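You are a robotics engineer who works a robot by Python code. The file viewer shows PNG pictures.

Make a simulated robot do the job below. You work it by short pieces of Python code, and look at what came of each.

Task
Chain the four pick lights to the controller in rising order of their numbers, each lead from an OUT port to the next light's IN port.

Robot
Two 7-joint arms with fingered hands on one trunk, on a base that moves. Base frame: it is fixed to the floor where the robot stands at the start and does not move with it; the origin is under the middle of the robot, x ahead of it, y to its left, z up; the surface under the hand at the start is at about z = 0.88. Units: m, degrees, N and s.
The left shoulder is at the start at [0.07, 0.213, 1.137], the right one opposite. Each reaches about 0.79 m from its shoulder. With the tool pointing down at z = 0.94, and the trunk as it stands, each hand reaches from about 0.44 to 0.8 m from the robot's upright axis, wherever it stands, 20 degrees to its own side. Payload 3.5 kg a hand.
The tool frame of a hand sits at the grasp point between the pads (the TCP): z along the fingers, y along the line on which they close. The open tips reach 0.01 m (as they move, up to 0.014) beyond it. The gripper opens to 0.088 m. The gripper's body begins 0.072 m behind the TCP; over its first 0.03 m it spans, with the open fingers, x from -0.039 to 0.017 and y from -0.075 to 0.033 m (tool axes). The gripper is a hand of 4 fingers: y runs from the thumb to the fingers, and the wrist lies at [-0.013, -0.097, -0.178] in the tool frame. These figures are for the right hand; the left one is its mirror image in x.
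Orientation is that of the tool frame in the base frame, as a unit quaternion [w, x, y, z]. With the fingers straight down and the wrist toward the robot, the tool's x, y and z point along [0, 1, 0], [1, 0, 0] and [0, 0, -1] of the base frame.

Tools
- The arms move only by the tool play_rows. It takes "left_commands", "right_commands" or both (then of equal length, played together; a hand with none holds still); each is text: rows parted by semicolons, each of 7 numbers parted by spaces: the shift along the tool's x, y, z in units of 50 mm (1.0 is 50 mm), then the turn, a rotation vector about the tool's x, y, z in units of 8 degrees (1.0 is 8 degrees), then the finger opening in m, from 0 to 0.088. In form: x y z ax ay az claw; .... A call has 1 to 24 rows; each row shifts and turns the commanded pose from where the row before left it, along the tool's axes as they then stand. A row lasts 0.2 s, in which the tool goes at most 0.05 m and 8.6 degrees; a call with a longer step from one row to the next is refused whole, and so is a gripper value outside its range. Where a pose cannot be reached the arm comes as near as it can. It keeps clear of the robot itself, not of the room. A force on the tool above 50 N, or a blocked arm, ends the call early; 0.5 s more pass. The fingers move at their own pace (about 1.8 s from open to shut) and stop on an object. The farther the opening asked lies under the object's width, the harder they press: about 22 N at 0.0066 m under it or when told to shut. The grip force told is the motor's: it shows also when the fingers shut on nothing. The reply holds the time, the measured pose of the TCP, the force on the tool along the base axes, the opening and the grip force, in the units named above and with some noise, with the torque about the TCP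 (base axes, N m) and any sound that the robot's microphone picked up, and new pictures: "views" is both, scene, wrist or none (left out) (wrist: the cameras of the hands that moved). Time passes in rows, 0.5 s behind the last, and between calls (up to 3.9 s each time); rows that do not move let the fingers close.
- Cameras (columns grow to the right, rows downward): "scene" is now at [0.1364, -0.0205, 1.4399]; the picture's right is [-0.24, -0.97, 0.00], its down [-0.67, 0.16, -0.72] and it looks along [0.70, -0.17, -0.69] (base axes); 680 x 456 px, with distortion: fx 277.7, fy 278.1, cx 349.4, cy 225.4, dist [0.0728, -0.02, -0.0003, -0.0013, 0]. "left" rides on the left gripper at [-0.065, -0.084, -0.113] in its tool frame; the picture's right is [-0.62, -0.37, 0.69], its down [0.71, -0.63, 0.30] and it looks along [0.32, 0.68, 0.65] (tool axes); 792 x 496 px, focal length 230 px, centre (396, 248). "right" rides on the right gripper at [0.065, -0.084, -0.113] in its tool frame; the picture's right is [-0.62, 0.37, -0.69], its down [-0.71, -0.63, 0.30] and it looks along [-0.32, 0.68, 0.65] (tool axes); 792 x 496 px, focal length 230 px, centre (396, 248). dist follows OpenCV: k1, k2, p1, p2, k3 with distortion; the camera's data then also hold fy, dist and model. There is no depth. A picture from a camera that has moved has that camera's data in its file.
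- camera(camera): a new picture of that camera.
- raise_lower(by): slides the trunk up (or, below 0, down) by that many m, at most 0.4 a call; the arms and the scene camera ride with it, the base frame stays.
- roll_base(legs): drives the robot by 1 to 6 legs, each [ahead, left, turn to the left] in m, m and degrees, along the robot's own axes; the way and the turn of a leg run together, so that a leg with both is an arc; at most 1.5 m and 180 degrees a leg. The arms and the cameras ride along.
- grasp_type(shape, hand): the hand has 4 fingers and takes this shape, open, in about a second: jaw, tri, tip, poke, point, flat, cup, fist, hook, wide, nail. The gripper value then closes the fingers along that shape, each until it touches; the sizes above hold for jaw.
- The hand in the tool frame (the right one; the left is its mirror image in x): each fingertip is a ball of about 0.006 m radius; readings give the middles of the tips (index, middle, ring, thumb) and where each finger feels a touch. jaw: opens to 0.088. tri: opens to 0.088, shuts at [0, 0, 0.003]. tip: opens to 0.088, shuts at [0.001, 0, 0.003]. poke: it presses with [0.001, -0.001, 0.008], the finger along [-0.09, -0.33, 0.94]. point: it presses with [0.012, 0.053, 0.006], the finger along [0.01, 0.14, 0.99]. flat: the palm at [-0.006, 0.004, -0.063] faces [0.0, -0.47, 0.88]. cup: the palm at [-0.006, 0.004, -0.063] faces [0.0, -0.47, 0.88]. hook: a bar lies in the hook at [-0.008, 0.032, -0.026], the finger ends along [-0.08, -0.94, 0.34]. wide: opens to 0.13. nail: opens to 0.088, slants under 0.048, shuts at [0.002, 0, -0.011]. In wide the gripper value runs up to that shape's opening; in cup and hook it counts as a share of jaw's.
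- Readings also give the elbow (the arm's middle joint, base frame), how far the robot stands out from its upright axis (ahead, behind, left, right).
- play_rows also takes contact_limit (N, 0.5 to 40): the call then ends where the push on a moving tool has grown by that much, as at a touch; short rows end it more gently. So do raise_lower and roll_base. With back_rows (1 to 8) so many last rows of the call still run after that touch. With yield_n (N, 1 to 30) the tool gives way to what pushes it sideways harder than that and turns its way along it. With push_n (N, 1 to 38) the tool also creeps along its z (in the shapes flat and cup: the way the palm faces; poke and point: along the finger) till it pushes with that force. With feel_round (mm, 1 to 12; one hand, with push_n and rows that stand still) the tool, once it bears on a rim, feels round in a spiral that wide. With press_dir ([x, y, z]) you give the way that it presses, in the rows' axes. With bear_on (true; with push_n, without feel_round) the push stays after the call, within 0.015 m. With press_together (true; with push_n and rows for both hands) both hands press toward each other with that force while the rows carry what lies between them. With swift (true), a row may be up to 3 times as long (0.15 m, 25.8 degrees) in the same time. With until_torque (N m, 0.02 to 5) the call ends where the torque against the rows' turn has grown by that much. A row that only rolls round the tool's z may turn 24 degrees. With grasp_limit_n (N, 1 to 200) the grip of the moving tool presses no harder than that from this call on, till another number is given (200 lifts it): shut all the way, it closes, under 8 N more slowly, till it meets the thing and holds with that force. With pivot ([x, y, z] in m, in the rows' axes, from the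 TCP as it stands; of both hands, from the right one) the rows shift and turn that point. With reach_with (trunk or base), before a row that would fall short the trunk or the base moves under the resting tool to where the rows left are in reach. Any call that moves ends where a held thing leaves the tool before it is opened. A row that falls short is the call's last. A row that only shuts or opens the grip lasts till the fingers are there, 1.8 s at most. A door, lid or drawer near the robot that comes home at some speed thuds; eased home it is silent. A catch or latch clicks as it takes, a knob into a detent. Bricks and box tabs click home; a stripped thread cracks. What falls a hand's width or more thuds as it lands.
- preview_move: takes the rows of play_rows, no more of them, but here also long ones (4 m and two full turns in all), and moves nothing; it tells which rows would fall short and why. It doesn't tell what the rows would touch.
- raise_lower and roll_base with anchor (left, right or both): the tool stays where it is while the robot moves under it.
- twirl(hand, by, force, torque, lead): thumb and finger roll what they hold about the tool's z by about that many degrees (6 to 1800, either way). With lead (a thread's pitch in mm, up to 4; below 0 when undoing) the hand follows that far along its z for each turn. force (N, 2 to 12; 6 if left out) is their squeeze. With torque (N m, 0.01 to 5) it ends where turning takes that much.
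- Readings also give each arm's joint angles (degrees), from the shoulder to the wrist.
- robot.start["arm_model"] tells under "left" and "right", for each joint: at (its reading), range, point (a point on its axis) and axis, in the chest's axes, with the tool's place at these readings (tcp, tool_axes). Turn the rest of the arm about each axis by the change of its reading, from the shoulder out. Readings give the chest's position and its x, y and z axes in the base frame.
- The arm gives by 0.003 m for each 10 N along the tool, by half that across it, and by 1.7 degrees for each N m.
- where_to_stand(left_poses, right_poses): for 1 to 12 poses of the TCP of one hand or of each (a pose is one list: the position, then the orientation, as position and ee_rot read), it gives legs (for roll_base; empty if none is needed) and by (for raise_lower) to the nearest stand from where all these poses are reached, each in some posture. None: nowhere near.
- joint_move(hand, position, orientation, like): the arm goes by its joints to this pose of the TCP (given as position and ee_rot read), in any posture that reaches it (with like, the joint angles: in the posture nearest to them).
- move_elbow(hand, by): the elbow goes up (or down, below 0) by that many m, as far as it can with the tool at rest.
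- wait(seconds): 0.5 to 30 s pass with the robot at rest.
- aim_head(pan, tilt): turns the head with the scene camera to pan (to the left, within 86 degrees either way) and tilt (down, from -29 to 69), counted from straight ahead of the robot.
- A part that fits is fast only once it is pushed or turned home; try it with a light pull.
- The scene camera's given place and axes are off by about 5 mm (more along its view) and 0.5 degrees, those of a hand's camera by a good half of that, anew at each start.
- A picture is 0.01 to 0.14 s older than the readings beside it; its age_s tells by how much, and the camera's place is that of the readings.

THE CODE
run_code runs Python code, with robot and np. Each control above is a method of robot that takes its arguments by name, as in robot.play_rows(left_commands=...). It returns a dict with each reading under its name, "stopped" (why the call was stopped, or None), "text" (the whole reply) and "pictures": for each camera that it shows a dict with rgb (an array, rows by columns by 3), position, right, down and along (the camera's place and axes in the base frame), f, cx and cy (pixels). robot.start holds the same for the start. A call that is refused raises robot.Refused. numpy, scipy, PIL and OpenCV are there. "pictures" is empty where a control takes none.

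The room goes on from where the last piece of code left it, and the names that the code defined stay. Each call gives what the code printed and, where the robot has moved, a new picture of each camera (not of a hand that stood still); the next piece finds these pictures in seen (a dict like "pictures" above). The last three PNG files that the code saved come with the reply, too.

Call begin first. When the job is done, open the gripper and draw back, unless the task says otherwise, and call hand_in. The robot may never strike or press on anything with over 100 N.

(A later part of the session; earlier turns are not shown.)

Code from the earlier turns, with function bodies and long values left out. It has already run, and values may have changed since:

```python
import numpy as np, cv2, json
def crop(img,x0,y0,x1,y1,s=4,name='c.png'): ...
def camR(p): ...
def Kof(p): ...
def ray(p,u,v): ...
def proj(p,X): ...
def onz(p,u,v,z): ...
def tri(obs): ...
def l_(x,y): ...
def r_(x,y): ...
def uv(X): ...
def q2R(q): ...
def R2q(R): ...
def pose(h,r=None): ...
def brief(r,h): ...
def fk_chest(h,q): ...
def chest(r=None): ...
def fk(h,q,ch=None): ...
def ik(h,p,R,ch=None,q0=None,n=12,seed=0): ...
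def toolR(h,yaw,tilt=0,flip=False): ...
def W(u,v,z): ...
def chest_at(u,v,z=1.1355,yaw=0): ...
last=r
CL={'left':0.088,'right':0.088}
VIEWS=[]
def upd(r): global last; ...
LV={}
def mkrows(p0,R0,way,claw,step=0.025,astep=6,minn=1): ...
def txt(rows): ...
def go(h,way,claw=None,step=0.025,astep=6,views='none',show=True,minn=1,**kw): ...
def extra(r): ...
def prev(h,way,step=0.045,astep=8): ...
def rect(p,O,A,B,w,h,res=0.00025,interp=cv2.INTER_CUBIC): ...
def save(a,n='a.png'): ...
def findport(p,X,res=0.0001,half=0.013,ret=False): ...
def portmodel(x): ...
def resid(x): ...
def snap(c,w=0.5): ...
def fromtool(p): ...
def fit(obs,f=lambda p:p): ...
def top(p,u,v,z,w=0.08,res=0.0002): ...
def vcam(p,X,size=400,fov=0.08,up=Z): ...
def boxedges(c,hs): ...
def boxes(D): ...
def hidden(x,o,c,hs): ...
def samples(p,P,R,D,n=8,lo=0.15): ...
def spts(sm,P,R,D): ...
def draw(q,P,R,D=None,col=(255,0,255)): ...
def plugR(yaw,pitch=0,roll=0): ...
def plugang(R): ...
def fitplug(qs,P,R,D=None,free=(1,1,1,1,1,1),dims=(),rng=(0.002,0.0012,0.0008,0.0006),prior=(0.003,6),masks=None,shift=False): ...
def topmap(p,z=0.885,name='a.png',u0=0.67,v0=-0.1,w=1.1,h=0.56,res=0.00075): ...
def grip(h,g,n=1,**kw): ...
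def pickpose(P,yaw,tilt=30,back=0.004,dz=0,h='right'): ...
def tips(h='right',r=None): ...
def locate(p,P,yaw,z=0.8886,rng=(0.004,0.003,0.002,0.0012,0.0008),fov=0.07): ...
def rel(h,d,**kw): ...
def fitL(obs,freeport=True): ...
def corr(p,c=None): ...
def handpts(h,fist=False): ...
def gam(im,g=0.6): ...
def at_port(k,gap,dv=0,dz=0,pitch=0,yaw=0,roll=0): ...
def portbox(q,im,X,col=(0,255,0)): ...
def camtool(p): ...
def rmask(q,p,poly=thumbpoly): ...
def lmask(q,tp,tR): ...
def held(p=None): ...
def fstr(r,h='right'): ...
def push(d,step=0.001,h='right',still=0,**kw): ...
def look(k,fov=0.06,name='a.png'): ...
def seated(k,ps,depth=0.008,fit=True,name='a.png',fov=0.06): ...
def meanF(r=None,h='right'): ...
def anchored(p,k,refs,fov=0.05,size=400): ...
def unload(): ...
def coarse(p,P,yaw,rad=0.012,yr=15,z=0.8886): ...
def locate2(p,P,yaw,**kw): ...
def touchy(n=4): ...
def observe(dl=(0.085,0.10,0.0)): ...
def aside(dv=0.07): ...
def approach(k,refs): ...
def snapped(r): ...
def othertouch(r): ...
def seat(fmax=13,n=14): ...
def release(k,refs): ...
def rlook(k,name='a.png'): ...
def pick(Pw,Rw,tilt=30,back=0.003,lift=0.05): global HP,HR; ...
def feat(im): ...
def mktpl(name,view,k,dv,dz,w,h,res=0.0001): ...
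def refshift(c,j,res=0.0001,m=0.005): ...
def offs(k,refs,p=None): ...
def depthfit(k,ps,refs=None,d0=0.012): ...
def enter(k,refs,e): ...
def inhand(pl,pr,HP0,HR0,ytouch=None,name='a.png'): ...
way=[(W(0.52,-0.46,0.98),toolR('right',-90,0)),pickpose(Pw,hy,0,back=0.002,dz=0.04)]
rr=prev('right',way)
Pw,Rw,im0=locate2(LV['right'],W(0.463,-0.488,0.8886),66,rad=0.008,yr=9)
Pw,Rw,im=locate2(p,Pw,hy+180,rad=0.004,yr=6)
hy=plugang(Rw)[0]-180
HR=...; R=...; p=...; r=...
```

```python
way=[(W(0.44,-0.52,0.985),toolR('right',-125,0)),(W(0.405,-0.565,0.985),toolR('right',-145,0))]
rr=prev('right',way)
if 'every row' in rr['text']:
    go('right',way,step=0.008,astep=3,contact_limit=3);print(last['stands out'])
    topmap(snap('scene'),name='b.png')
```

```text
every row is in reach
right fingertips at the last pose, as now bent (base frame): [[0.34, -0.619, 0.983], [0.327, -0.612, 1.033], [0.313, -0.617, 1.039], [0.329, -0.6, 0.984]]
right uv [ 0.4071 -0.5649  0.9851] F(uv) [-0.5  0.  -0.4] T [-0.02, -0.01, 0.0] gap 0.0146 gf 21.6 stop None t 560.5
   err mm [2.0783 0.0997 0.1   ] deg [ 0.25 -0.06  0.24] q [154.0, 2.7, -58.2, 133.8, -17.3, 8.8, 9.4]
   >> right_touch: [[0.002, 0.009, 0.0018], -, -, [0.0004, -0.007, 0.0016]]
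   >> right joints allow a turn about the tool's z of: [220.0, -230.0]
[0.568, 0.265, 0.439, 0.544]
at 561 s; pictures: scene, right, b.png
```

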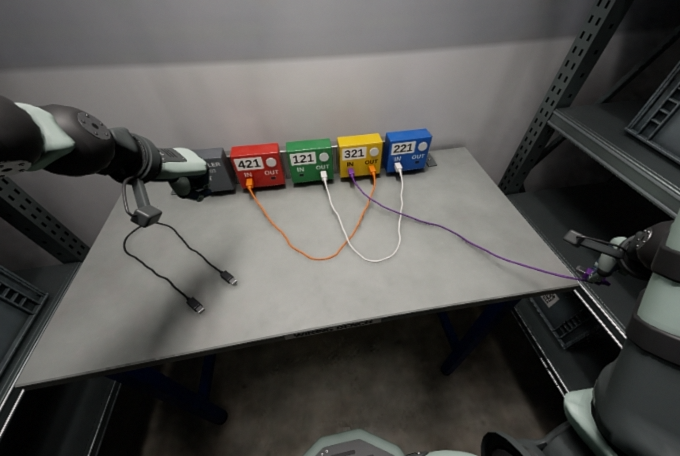

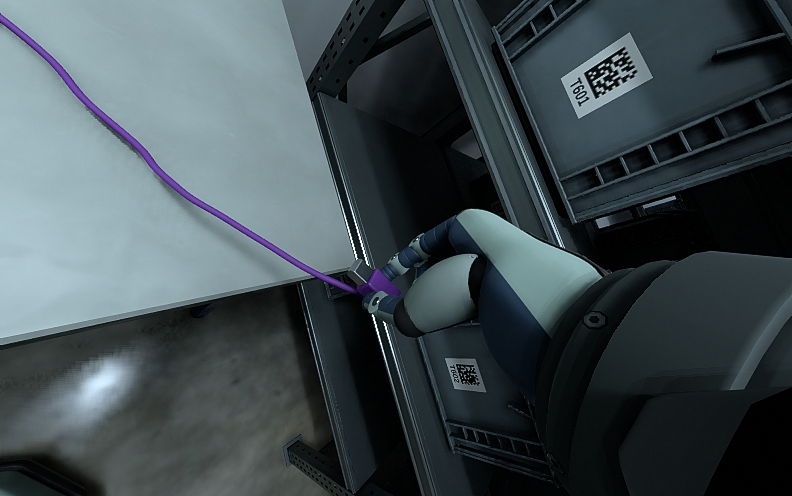

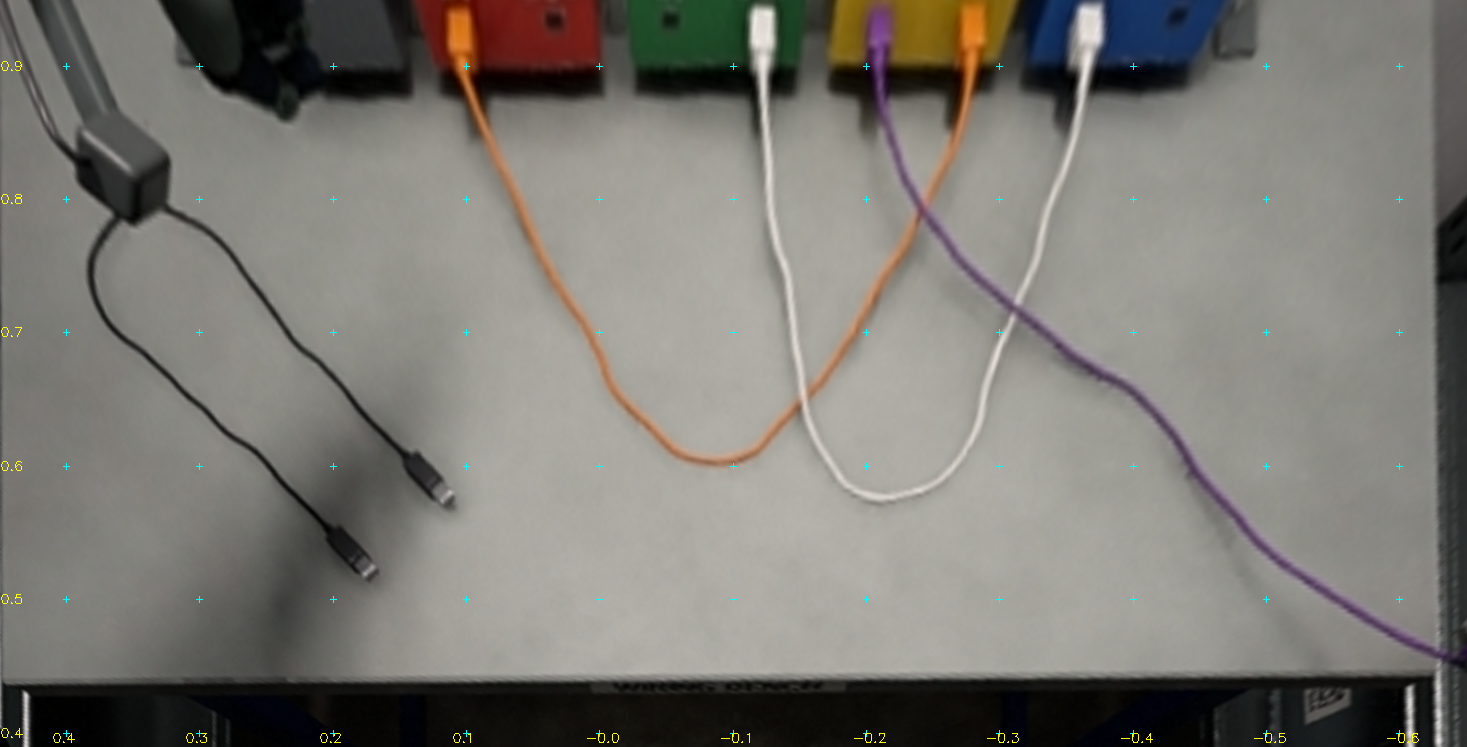

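```python
go('right',(W(0.46,-0.59,1.02),toolR('right',-160,0)),step=0.01,astep=4);print(last['stands out'])
go('left',(W(0.60,0.12,1.10),toolR('left',45,20)),show=False)
r=upd(robot.roll_base(legs=[[0.11,0,0]]));brief(r,'right');print(uv(np.array(r['chest position'])),r['stands out'])
way=[(W(0.66,-0.585,1.02),toolR('right',-172,0))]
rr=prev('right',way)
if 'every row' in rr['text']: go('right',way,step=0.01,astep=4);print(last['stands out'])
topmap(snap('scene'),name='b.png')
```

```text
right uv [ 0.4585 -0.5897  1.0207] F(uv) [ 0.7 -0.2  0.6] T [0.02, 0.03, -0.02] gap 0.0142 gf 21.6 stop None t 563.0
   err mm [-1.5137  0.2797  0.7   ] deg [ 0.01 -0.11 -0.03] q [148.4, -2.9, -53.1, 119.5, -8.9, -7.7, 34.3]
   >> right_touch: [[0.001, 0.0081, 0.0022], -, -, [0.0007, -0.0075, 0.0029]]
   >> right joints allow a turn about the tool's z of: [210.0, -140.0]
[0.568, 0.265, 0.439, 0.563]
right uv [ 0.5687 -0.59    1.02  ] F(uv) [-0.2  1.   0.2] T [0.0, 0.0, 0.0] gap 0.0142 gf 21.8 stop None t 565.6
[ 0.1938 -0.0678  1.1362] [0.549, 0.265, 0.44, 0.563]
every row is in reach
right fingertips at the last pose, as now bent (base frame): [[0.585, -0.671, 1.018], [0.577, -0.658, 1.069], [0.563, -0.657, 1.075], [0.585, -0.649, 1.018]]
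right uv [ 0.6597 -0.5836  1.0208] F(uv) [-0.1  0.7  0.2] T [-0.01, -0.05, 0.0] gap 0.0142 gf 21.4 stop None t 568.2
   err mm [-0.2536  1.3524  0.8   ] deg [ 0.   -0.11  0.15] q [138.2, -2.9, -44.6, 98.7, -1.0, -25.7, 54.3]
   >> right_touch: [[0.0008, 0.008, 0.0021], -, -, [-0.0002, -0.0077, 0.0023]]
   >> right joints allow a turn about the tool's z of: [100.0, -140.0]
[0.55, 0.265, 0.44, 0.557]
at 569 s; pictures: scene, right, left, b.png
```

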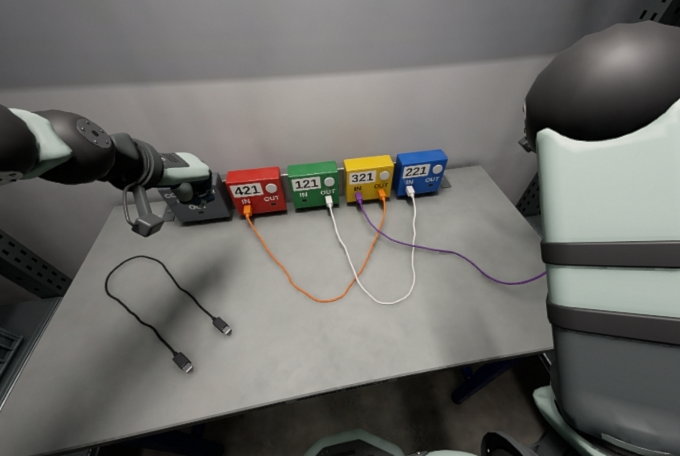

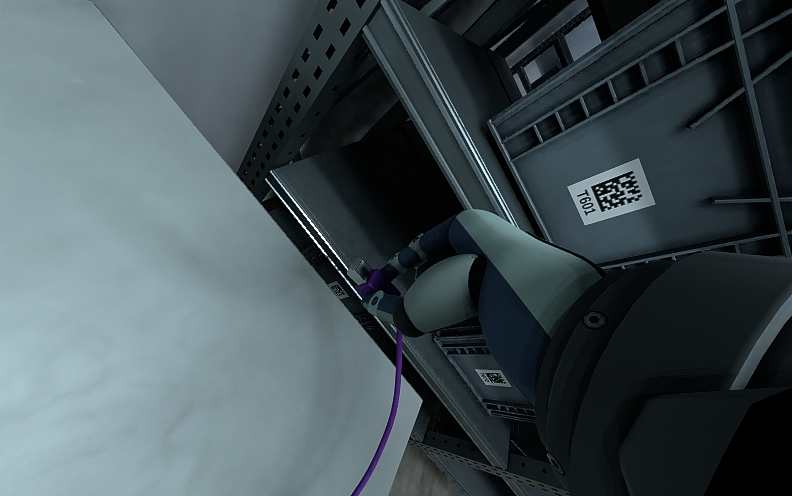

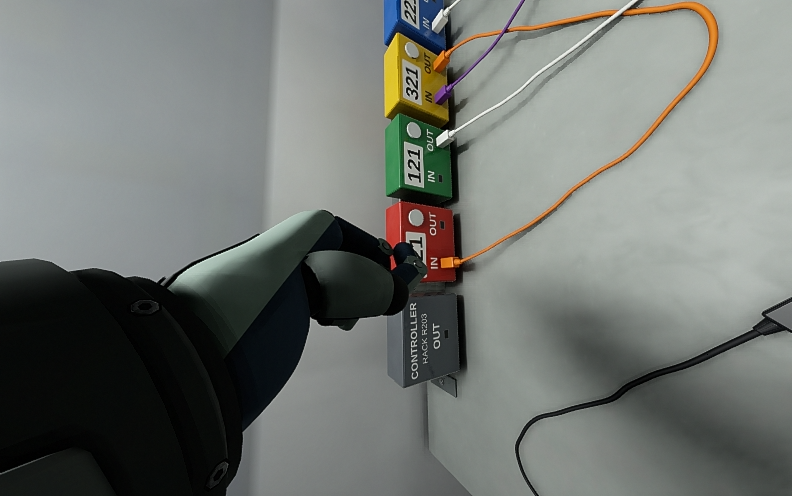

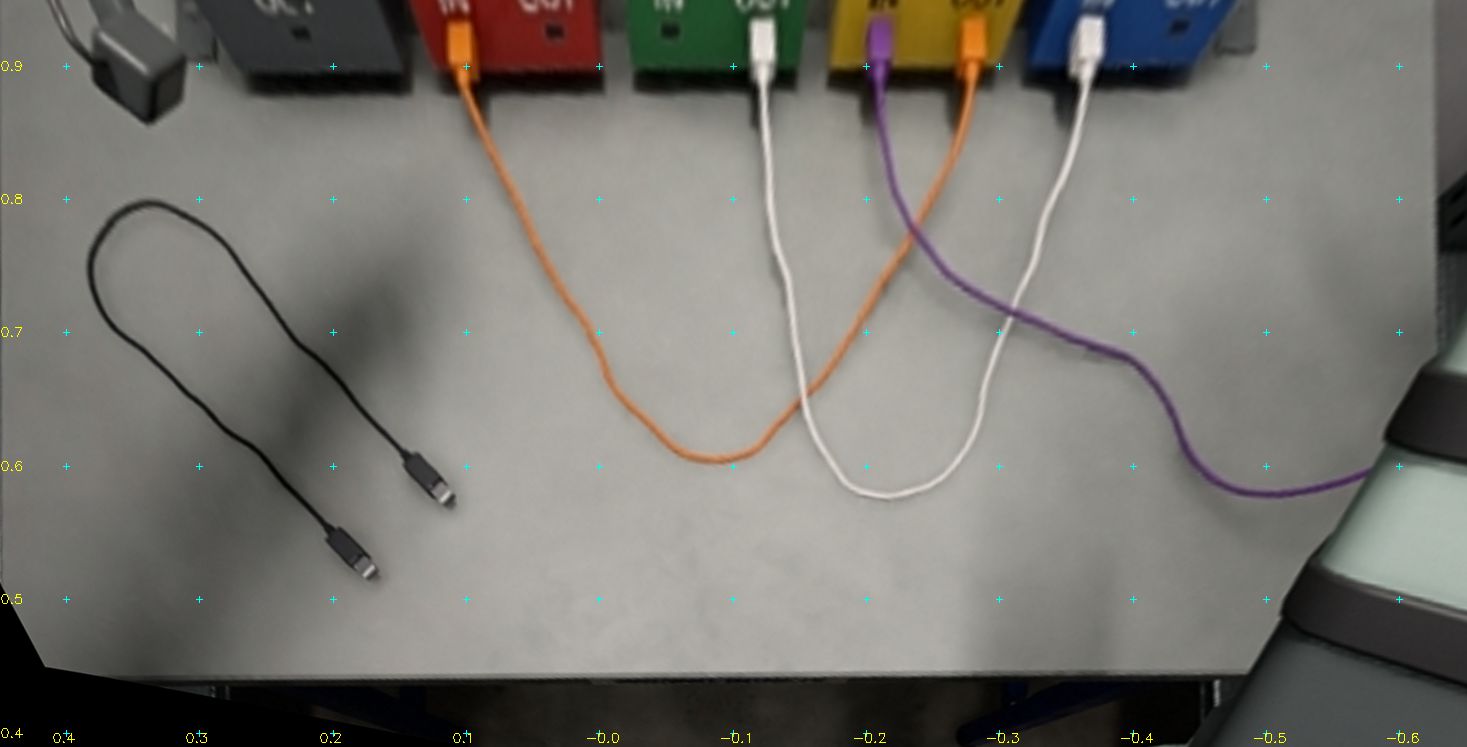

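```python
way=[(W(0.75,-0.56,0.97),toolR('right',-178,0)),(W(0.752,-0.485,0.912),toolR('right',-182,0))]
rr=prev('right',way)
if 'every row' in rr['text']:
    go('right',way,step=0.008,astep=4,contact_limit=4)
    r=push((0,0,-0.026),step=0.002,contact_limit=2)
    P,R=held();print(uv(P),plugang(R))
    r=grip('right',0.034,2);push((-0.005,0,0.04),step=0.01)
    p=snap('right');Pw,Rw,im=locate2(p,P,plugang(R)[0],rad=0.012,yr=30);save(gam(im))
```

```text
every row is in reach
right fingertips at the last pose, as now bent (base frame): [[0.686, -0.585, 0.909], [0.681, -0.571, 0.96], [0.667, -0.567, 0.966], [0.689, -0.563, 0.91]]
right uv [ 0.7538 -0.4853  0.9116] F(uv) [-0.4 -0.7  0.7] T [-0.01, -0.05, 0.01] gap 0.0142 gf 21.9 stop None t 577.5
   err mm [ 1.7564 -0.2572 -0.4   ] deg [-0.23  0.02  0.05] q [118.1, -7.3, -28.3, 78.3, 11.6, -39.3, 77.4]
   >> right_touch: [[0.0007, 0.0077, 0.002], -, -, [-0.0005, -0.0077, 0.0015]]
   >> right joints allow a turn about the tool's z of: [60.0, -140.0]
moved [ -1.7  -0.5 -19.7] nose [ 0.7752 -0.4848  0.8884] F [0.8 0.8 1.2] T [0.01, 0.03, -0.02] gap 0.0142 stopped in row 12 (right hand): the force on the tool change
   >> right_touch: [[0.0006, 0.0081, 0.0021], -, -, [0.0, -0.0077, 0.0017]]
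[ 0.7496 -0.4841  0.8884] [-1.6453  0.0085 -0.1143]
moved [-4.5  0.  40.7] nose [ 0.7705 -0.4848  0.9291] F [ 0.2 -0.6  0.1] T [0.03, 0.0, -0.01] gap 0.0317 
plug [ 0.7501 -0.4854  0.8886] [-1.3057 -0.      0.    ]
at 584 s; pictures: scene, right, a.png
```

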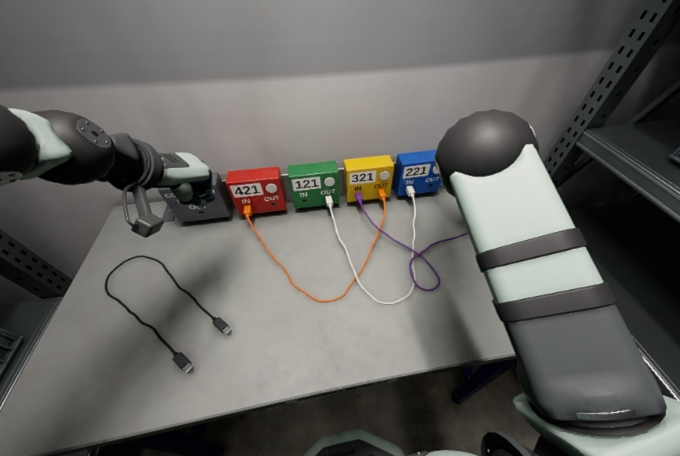

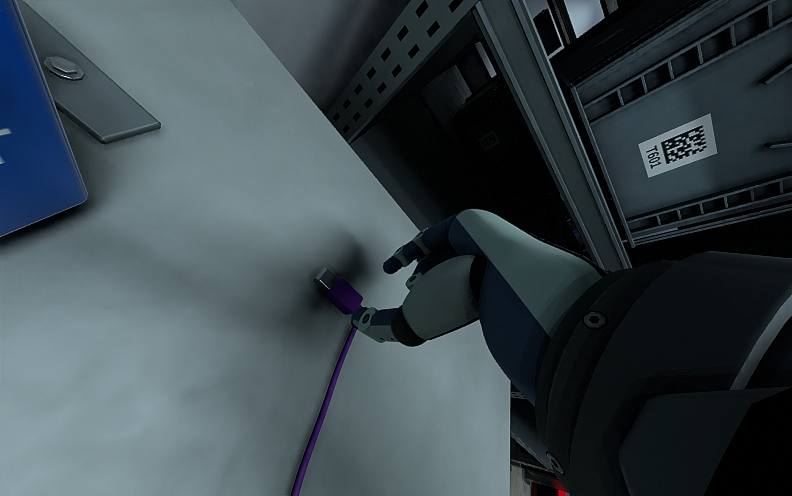

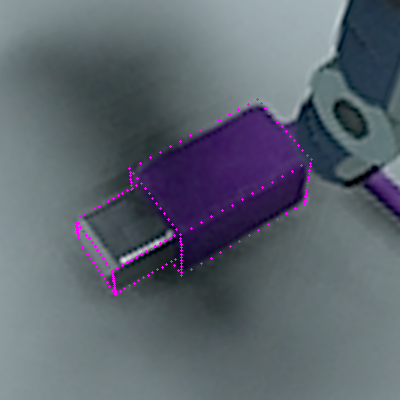

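```python
way=[(W(0.68,-0.46,0.99),toolR('right',-150,0)),(W(0.68,-0.45,0.99),toolR('right',-80,10)),(W(0.72,-0.46,0.97),toolR('right',-25,30)),pickpose(Pw,-1.3,34,dz=0.035)]
rr=prev('right',way)
if 'every row' in rr['text']:
    CL['right']=0.034
    for w_ in way:
        go('right',w_,step=0.02,astep=6,show=False);print(last['stands out'],uv(np.array(last['right_elbow'])))
    p=snap('right')
    Pw,Rw,im=locate2(p,Pw,-1.3,rad=0.006,yr=9);save(gam(im))
```

```text
every row is in reach
right fingertips at the last pose, as now bent (base frame): [[0.685, -0.549, 0.923], [0.663, -0.572, 0.963], [0.67, -0.576, 0.977], [0.678, -0.595, 0.923]]
[0.55, 0.265, 0.441, 0.439] [ 0.4504 -0.2315  1.361 ]
[0.55, 0.265, 0.44, 0.43] [ 0.4329 -0.3156  1.3771]
[0.555, 0.265, 0.44, 0.528] [ 0.4573 -0.4002  1.3277]
[0.569, 0.265, 0.439, 0.608] [ 0.4746 -0.4683  1.228 ]
plug [ 0.7502 -0.4862  0.8886] [ 0.5004 -0.      0.    ]
at 594 s; pictures: scene, right, a.png
```

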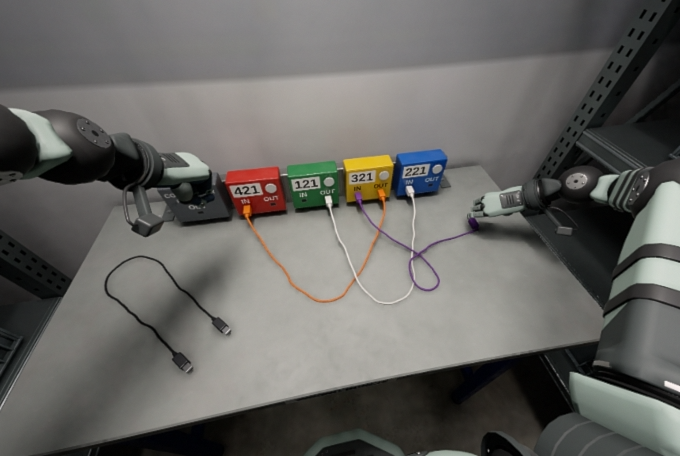

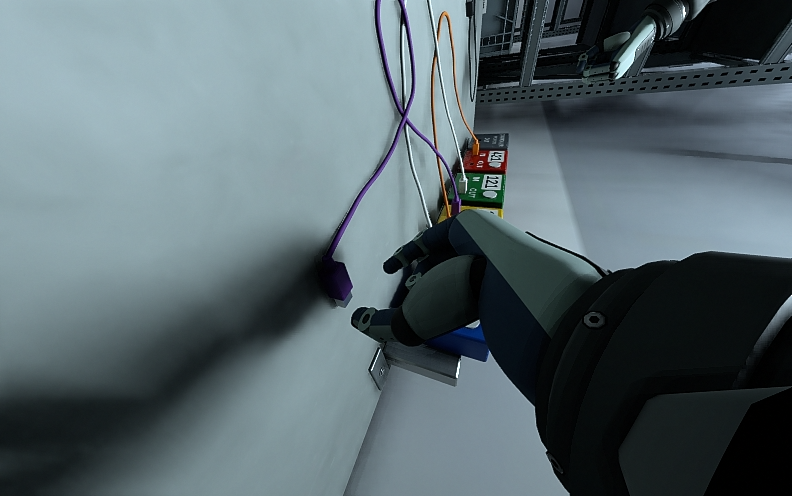

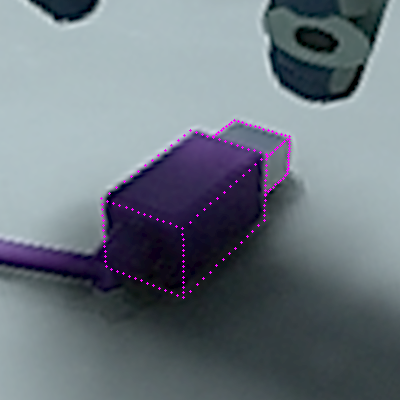

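```python
rv=[p for p in VIEWS if p['cam']=='right']
p584=rv[-2]
p546=[p for p in rv if abs(uv(p['tp'])[0]-0.4698)<0.002][-1]
X,er=tri([(corr(p584),686,147),(corr(p546),730,211)]);print('bin label',uv(X),er)
X2,er=tri([(corr(p584),483,3),(corr(p546),545,70)]);print('beam end',uv(X2),er)
if uv(X)[1]<-0.73:
    pick(Pw,Rw,tilt=34,back=0.003,lift=0.05);print(last['stands out'])
    go('right',(W(0.74,-0.36,0.975),toolR('right',0,34)),step=0.012)
```

```text
bin label [ 0.5514 -0.8387  1.1627] [0.0005, 0.0005]
beam end [ 0.8488 -0.7586  1.0464] [0.0132, 0.0132]
right uv [ 0.746  -0.4837  0.8907] F(uv) [ 0.1  0.6 -0.1] T [0.01, 0.0, 0.02] gap 0.0317 gf 0.1 stop None t 596.3
   err mm [ 0.0267  1.8678 -0.9667] deg [ 0.2  -0.01 -0.03] q [112.7, 39.0, -24.1, 59.5, -71.3, -27.9, -98.3]
   >> right joints allow a turn about the tool's z of: [360.0, -120.0]
right uv [ 0.7464 -0.4824  0.8922] F(uv) [-0.5  0.9 -0.2] T [0.0, 0.02, 0.01] gap 0.0079 gf 22.5 stop None t 599.4
   >> left_mean force: [-0.13, 0.03, 0.29]
   >> right_mean force: [0.02, 0.04, -0.09]
   >> right_touch: [[0.0011, 0.0071, 0.0032], -, -, [-0.0001, -0.009, 0.0016]]
   >> right joints allow a turn about the tool's z of: [360.0, -120.0]
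HP [-1.1962 -3.8267  5.1326]
moved [ 0.2 -0.2 50.7] nose [ 0.7761 -0.4859  0.9395] F [-0.3 -0.7 -0.4] T [-0.01, -0.01, -0.02] gap 0.008 
   >> right_touch: [[0.0014, 0.0069, 0.0034], -, -, [0.0009, -0.0089, 0.001]]
[0.568, 0.265, 0.439, 0.607]
right uv [ 0.74   -0.3575  0.9735] F(uv) [-1.1  0.5 -0.5] T [-0.01, -0.02, 0.01] gap 0.008 gf 22.1 stop None t 604.4
   err mm [-0.018   2.5165 -1.5   ] deg [ 0.24  0.2  -0.01] q [135.3, 18.0, -29.8, 93.5, -62.5, -17.8, -101.2]
   >> right_touch: [[0.0012, 0.0072, 0.0029], -, -, [0.0012, -0.0089, 0.0018]]
   >> right joints allow a turn about the tool's z of: [100.0, -100.0]
at 604 s; pictures: scene, right
```

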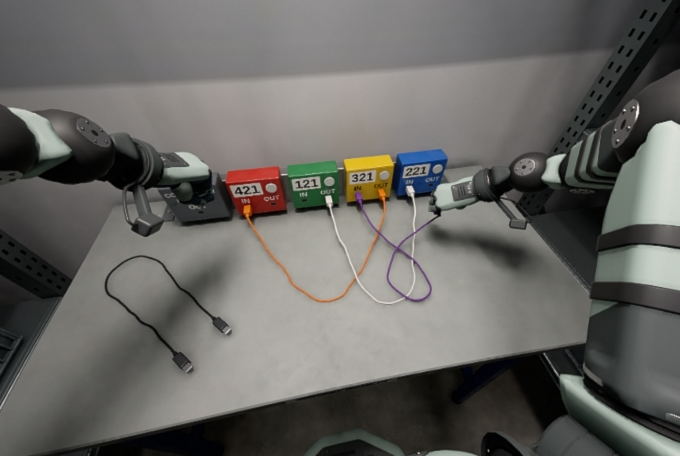

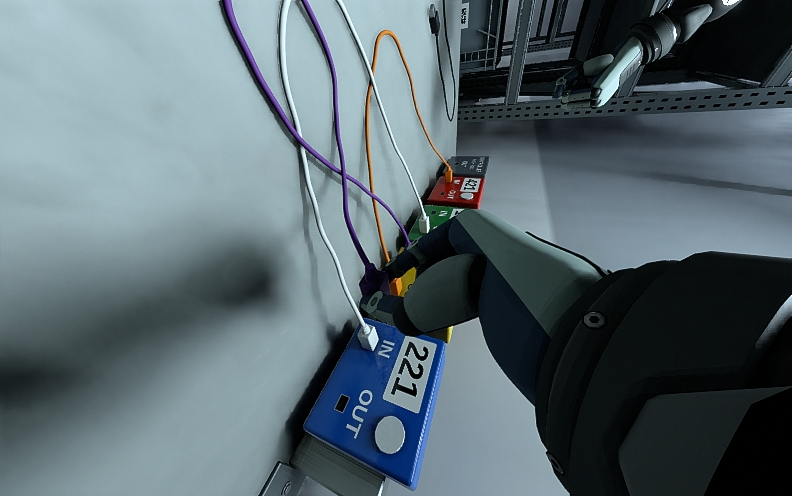

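```python
print(uv(pose('right')[0]),uv(pose('left')[0]))
r=upd(robot.roll_base(legs=[[0,-0.07,0]],anchor='right'))
print(r['text'][:1800])
print(uv(pose('right')[0]),uv(pose('left')[0]))
topmap(LV['scene'])
```

```text
[ 0.74   -0.3575  0.9735] [0.7106 0.1206 1.101 ]
clock: 606.7
left_position: [0.7119, -0.0345, 1.1025]
left_ee_rot: [-0.055, 0.931, 0.322, 0.163]
left_ft_force: [0.2, 0.2, 0.0]
left_ft_torque: [0.01, 0.01, -0.03]
left_finger_gap: 0.0
left_grasp_force: 0.1
left_shape: fist
left_fingertips: [[-0.0038, -0.0038, -0.0479], [0.0079, -0.0051, -0.0498], [0.0215, -0.0077, -0.0529], [-0.0156, 0.0154, -0.0163]]
left_joint angles: [158.8, 34.1, 34.1, 112.6, 33.3, -13.2, -64.4]
left_elbow: [0.3983, 0.1816, 1.3655]
right_position: [0.6915, -0.4471, 0.9747]
right_ee_rot: [0.29, 0.059, 0.955, -0.016]
right_ft_force: [0.4, 0.4, -0.1]
right_ft_torque: [0.0, 0.0, 0.0]
right_finger_gap: 0.008
right_grasp_force: 21.7
right_shape: tip
right_fingertips: [[0.0006, 0.0109, 0.0028], [-0.0072, -0.0015, -0.0491], [-0.021, -0.0038, -0.0551], [0.0012, -0.0116, 0.0027]]
right_touch: [[0.0006, 0.0081, 0.0034], -, -, [0.0011, -0.0088, 0.0024]]
right_joint angles: [137.2, 9.0, -25.0, 101.7, -58.6, -9.8, -99.5]
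right_elbow: [0.4267, -0.4635, 1.3335]
trunk travel left (down, up): [-0.7, 0.14]
robot x, y, heading: [0.1733, -0.1558, -7.1]
stands out: [0.563, 0.265, 0.441, 0.418]
chest position: [0.1762, -0.1598, 1.136]
chest axes: [[0.9931, -0.1172, -0.0031], [0.1172, 0.9931, -0.0003], [0.0031, 0.0, 1.0]]
head pan, tilt: [-10.0, 48.1]
[ 0.7408 -0.3595  0.9747] [0.7108 0.0525 1.1025]
at 607 s; pictures: scene, left, a.png
```

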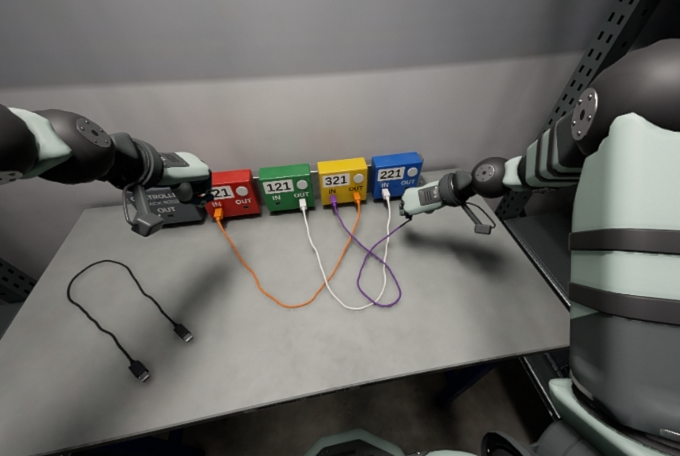

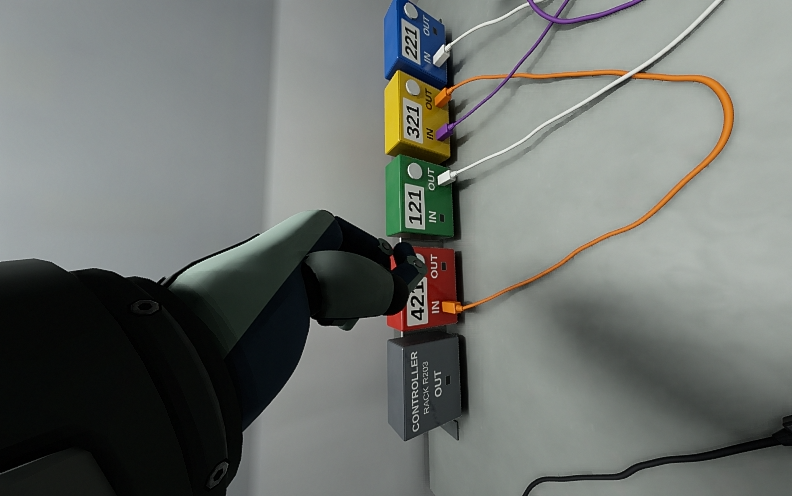

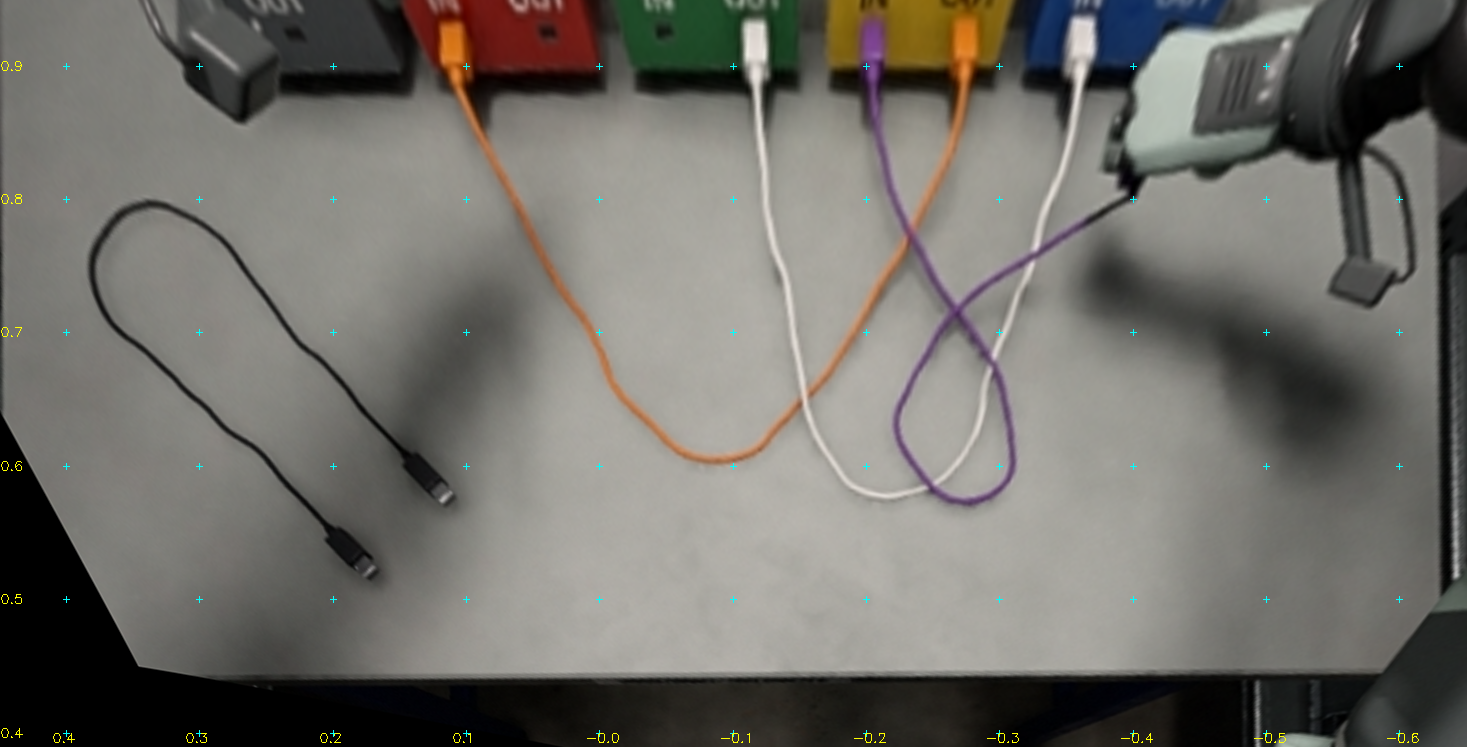

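```python
go('left',(W(0.77,-0.1,1.04),toolR('left',20,25)))
observe()
pl=snap('left');pr=snap('right',0);a=touchy()
HP=np.array([-0.0012,-0.0009,0.0051])
HPc,HRc,HPl=inhand(pl,pr,HP,HR,ytouch=a[:,1].mean())
```

```text
left uv [ 0.7716 -0.1007  1.0377] F(uv) [0.  0.  0.5] T [0.0, 0.01, 0.02] gap 0.0 gf 0.0 stop None t 609.2
   err mm [ 1.6254 -0.7132 -2.3   ] deg [ 0.14 -0.09  0.2 ] q [137.4, 15.5, 40.5, 96.7, 16.2, -10.4, -77.0]
   >> right_touch: [[0.001, 0.0068, 0.0042], -, -, [0.0006, -0.0096, 0.0016]]
   >> left joints allow a turn about the tool's z of: [110.0, -110.0]
left uv [ 0.824  -0.2624  0.9724] F(uv) [ 1.   0.2 -0.9] T [-0.01, 0.0, 0.0] gap 0.0 gf 0.0 stop None t 612.5
   err mm [-0.9753  0.2803  1.1156] deg [-0.34  0.15  0.11] q [112.9, -9.9, 42.2, 53.7, 6.1, -28.5, -87.2]
   >> right_touch: [[0.0008, 0.007, 0.0032], -, -, [0.0013, -0.0089, 0.002]]
   >> left joints allow a turn about the tool's z of: [20.0, -100.0]
touch [[1.4, 7.3, 3.0], [1.2, -8.8, 2.1]]
before [-1.2 -0.9  5.1] [-0.1268 -0.1276  0.2573] 
left fit [-0.2262 -0.7375  4.4169] [-1.0102 -1.3097  0.1615] 
right fit [-1.7696 -0.7375  4.3484]
at 615 s; pictures: scene, left, a.png
```

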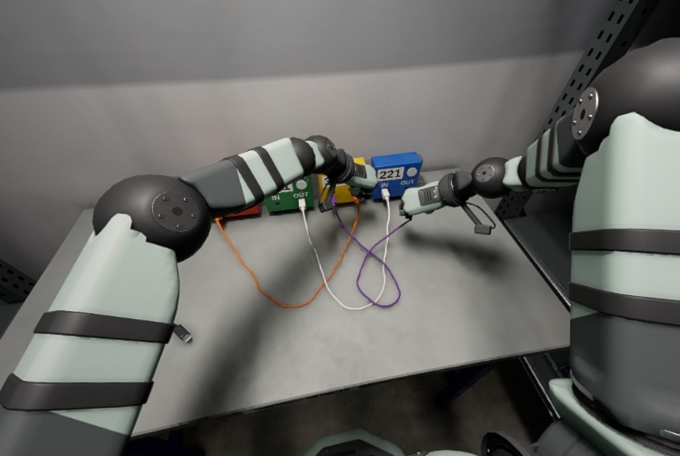

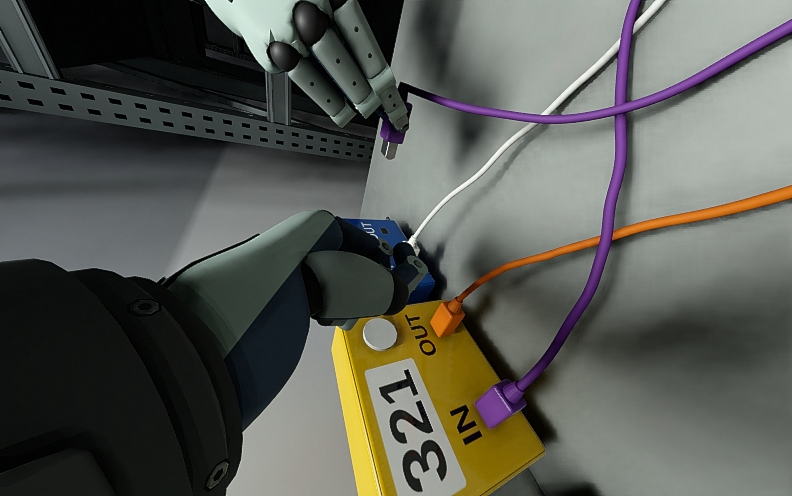

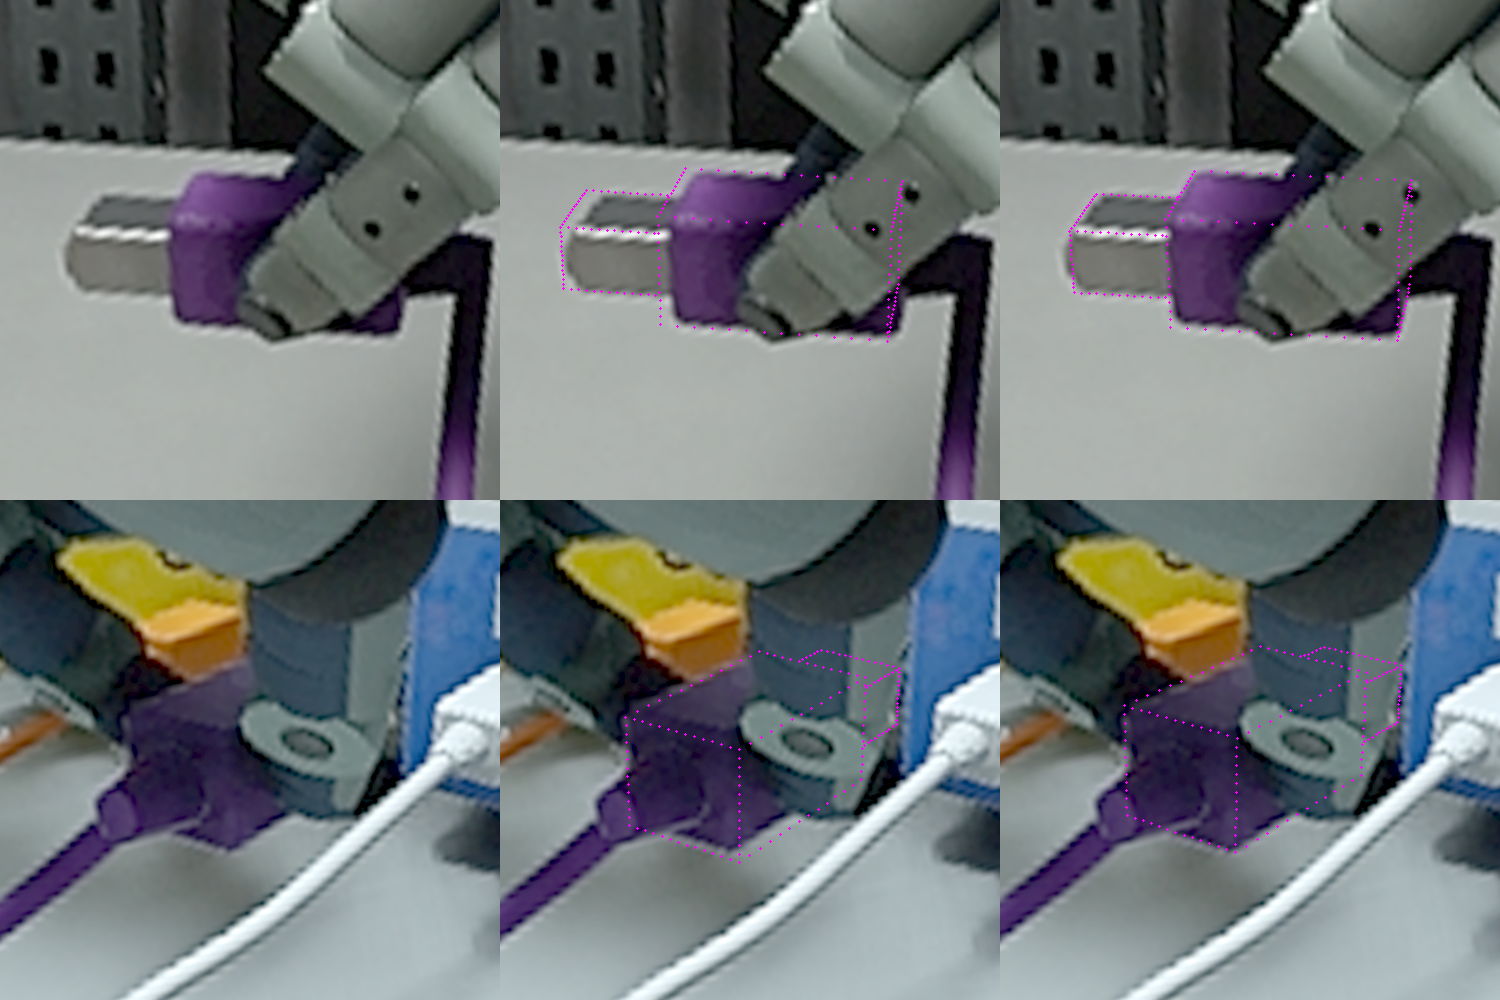

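```python
HP,HR=HPc,HRc
aside(0.03)
print(uv(pose('left')[0]))
e=approach('221out',['t221T'])
look('221out');
```

```text
[ 0.7945 -0.2329  0.992 ]
right uv [ 0.8377 -0.403   0.9323] F(uv) [0.7 0.9 0.1] T [0.0, -0.02, -0.02] gap 0.008 gf 22.2 stop None t 619.8
   err mm [-1.1831  2.6578  0.9175] deg [-0.02 -0.13  0.24] q [116.2, 19.8, -15.1, 63.4, -58.2, -20.5, -89.4]
   >> right_touch: [[0.0008, 0.0067, 0.0025], -, -, [0.0004, -0.009, 0.0021]]
   >> right joints allow a turn about the tool's z of: [330.0, -120.0]
   match t221T 0.93
nose-port mm: picture [-6.65  2.25  0.73] reading [-8.06  2.67  1.09] port shift [ 0.   0.7 -0.1] ang [0.23 0.12 0.03]
moved [ 1.9 -2.8 -1.4] nose [ 0.8692 -0.4065  0.9285] F [-0.3  0.2 -0.1] T [0.01, -0.04, -0.03] gap 0.008 
   >> right_touch: [[0.001, 0.0071, 0.0033], -, -, [0.0006, -0.0095, 0.0019]]
   match t221T 0.92
nose-port mm: picture [-6.72 -0.58 -0.31] reading [-6.2  -0.2  -0.12] port shift [ 0.   0.2 -0.3] ang [0.19 0.1  0.03]
moved [ 1.6 -0.  -0.5] nose [ 0.8708 -0.4066  0.9282] F [-0.1  0.3  0.1] T [0.01, -0.01, 0.03] gap 0.008 
   >> right_touch: [[0.0006, 0.0078, 0.0028], -, -, [0.0, -0.0092, 0.0016]]
   match t221T 0.92
nose-port mm: picture [-5.69 -0.58 -0.58] reading [-4.67 -0.32 -0.72] port shift [ 0.  -0.9  0.3] ang [0.2  0.2  0.01]
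moved [0.5 1.7 0.7] nose [ 0.8712 -0.405   0.9289] F [-0.3 -0.1 -1.3] T [0.03, 0.01, -0.03] gap 0.008 
   >> right_touch: [[0.001, 0.0068, 0.0029], -, -, [0.0004, -0.0085, 0.0017]]
at 624 s; pictures: scene, right, left, a.png
```

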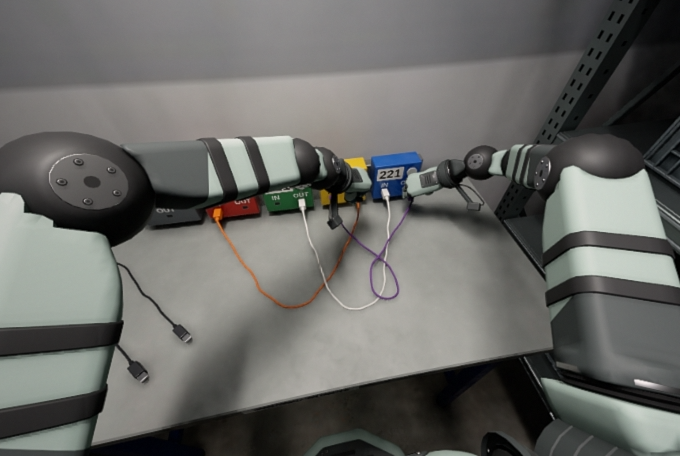

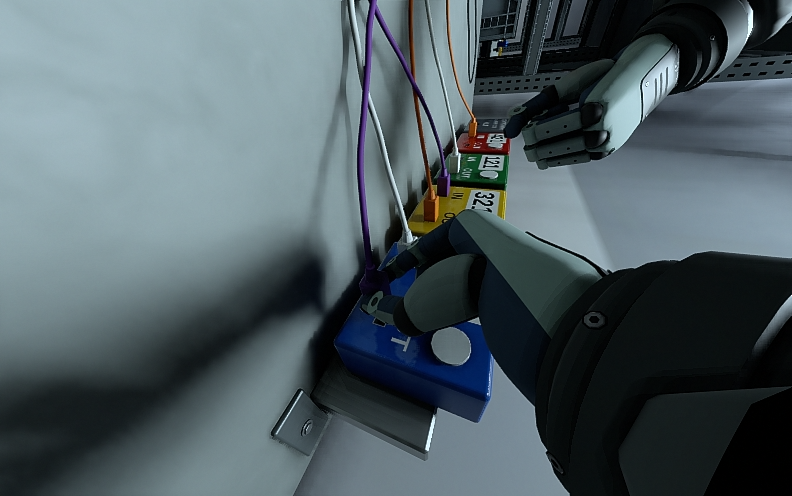

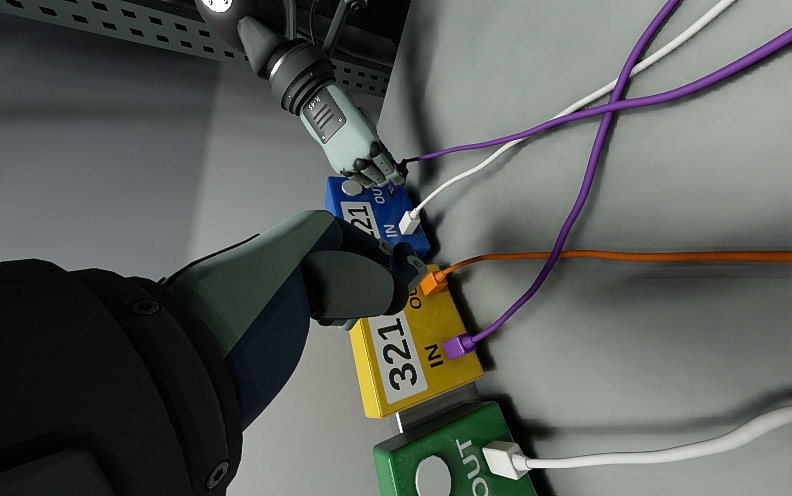

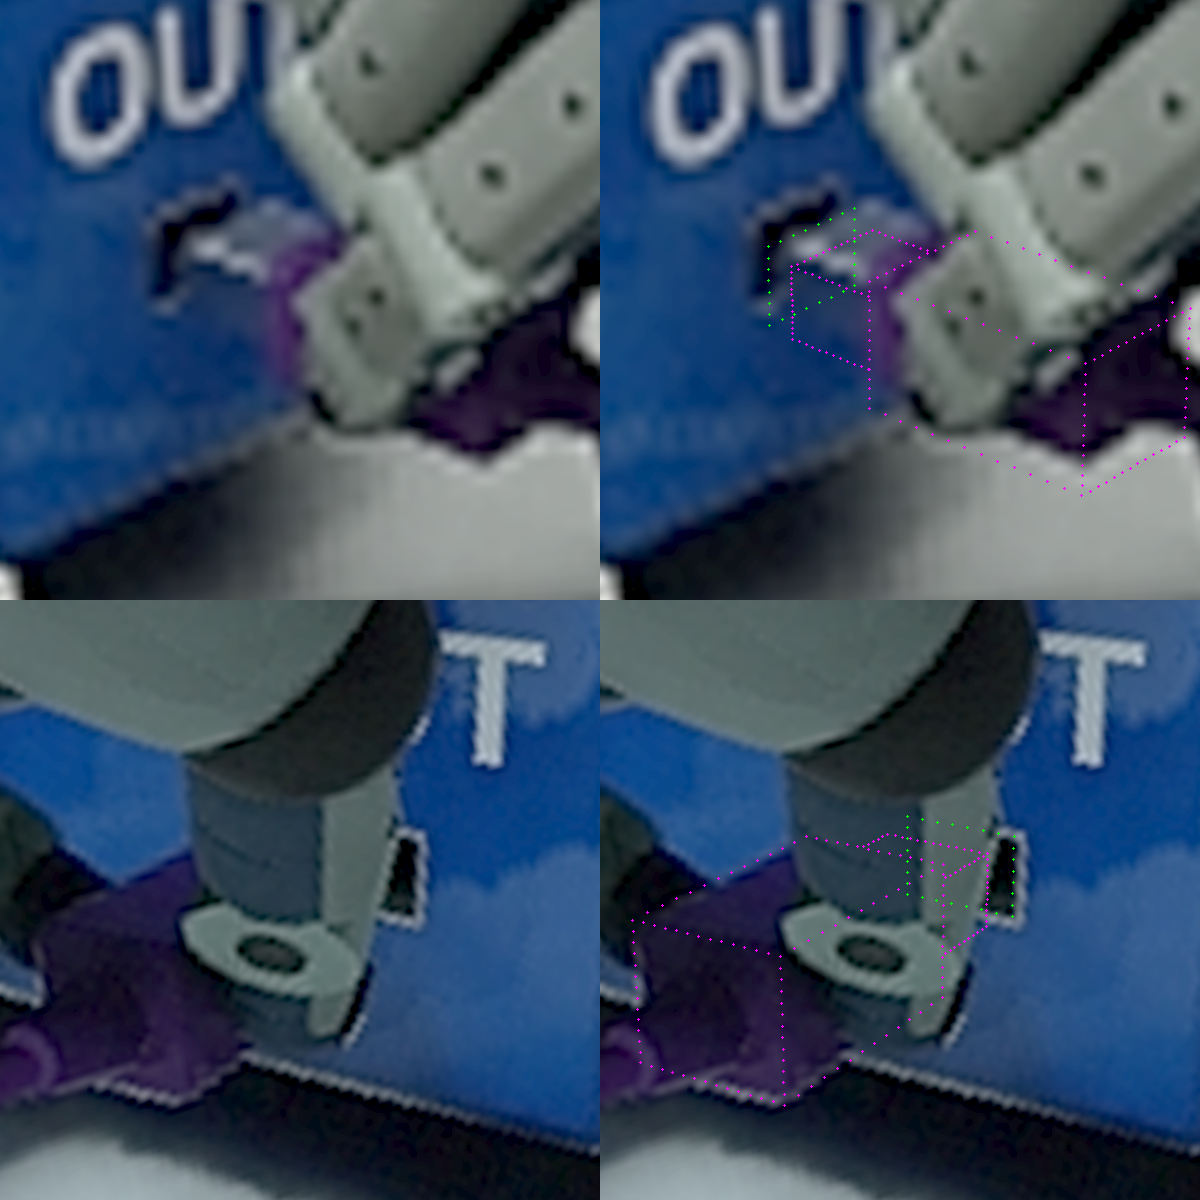

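```python
es=[offs('221out',['t221T']) for i in range(2)]
e=np.mean(es,0);print(e*1000)
```

```text
match t221T 0.92
nose-port mm: picture [-3.51  1.55 -0.24] reading [-4.27  1.35 -0.22] port shift [ 0.  -0.8 -0.4] ang [ 0.04  0.15 -0.01]
   match t221T 0.92
nose-port mm: picture [-3.5   1.54 -0.24] reading [-4.27  1.35 -0.22] port shift [ 0.  -0.8 -0.4] ang [ 0.03  0.15 -0.01]
[-3.5029  1.5437 -0.2397]
at 625 s; pictures: scene
```

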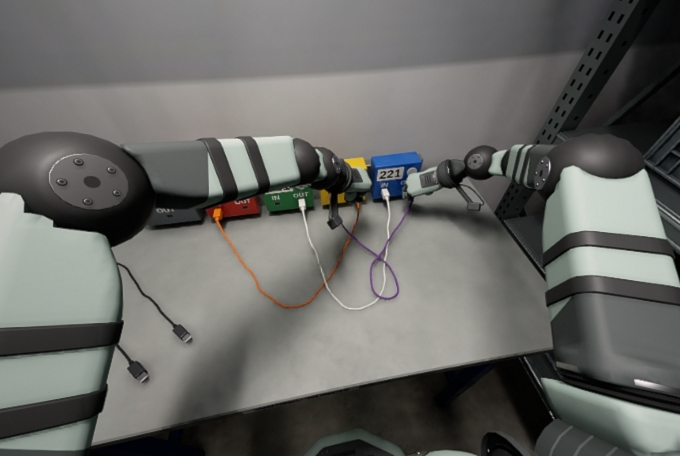

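```python
push((0,-0.0012,0.0003),still=1)
e=offs('221out',['t221T'])
```

```text
moved [-0.7 -1.9  0.3] nose [ 0.8705 -0.4069  0.9289] F [-0.1 -0.1 -0.7] T [0.02, -0.01, -0.02] gap 0.008 
   >> right_touch: [[0.0009, 0.0061, 0.0038], -, -, [0.0004, -0.0089, 0.002]]
   match t221T 0.9
nose-port mm: picture [-2.83  0.56 -0.49] reading [-5.06 -0.46 -0.02] port shift [-0.   0.1  1.3] ang [ 0.13  0.22 -0.03]
at 626 s; pictures: scene
```

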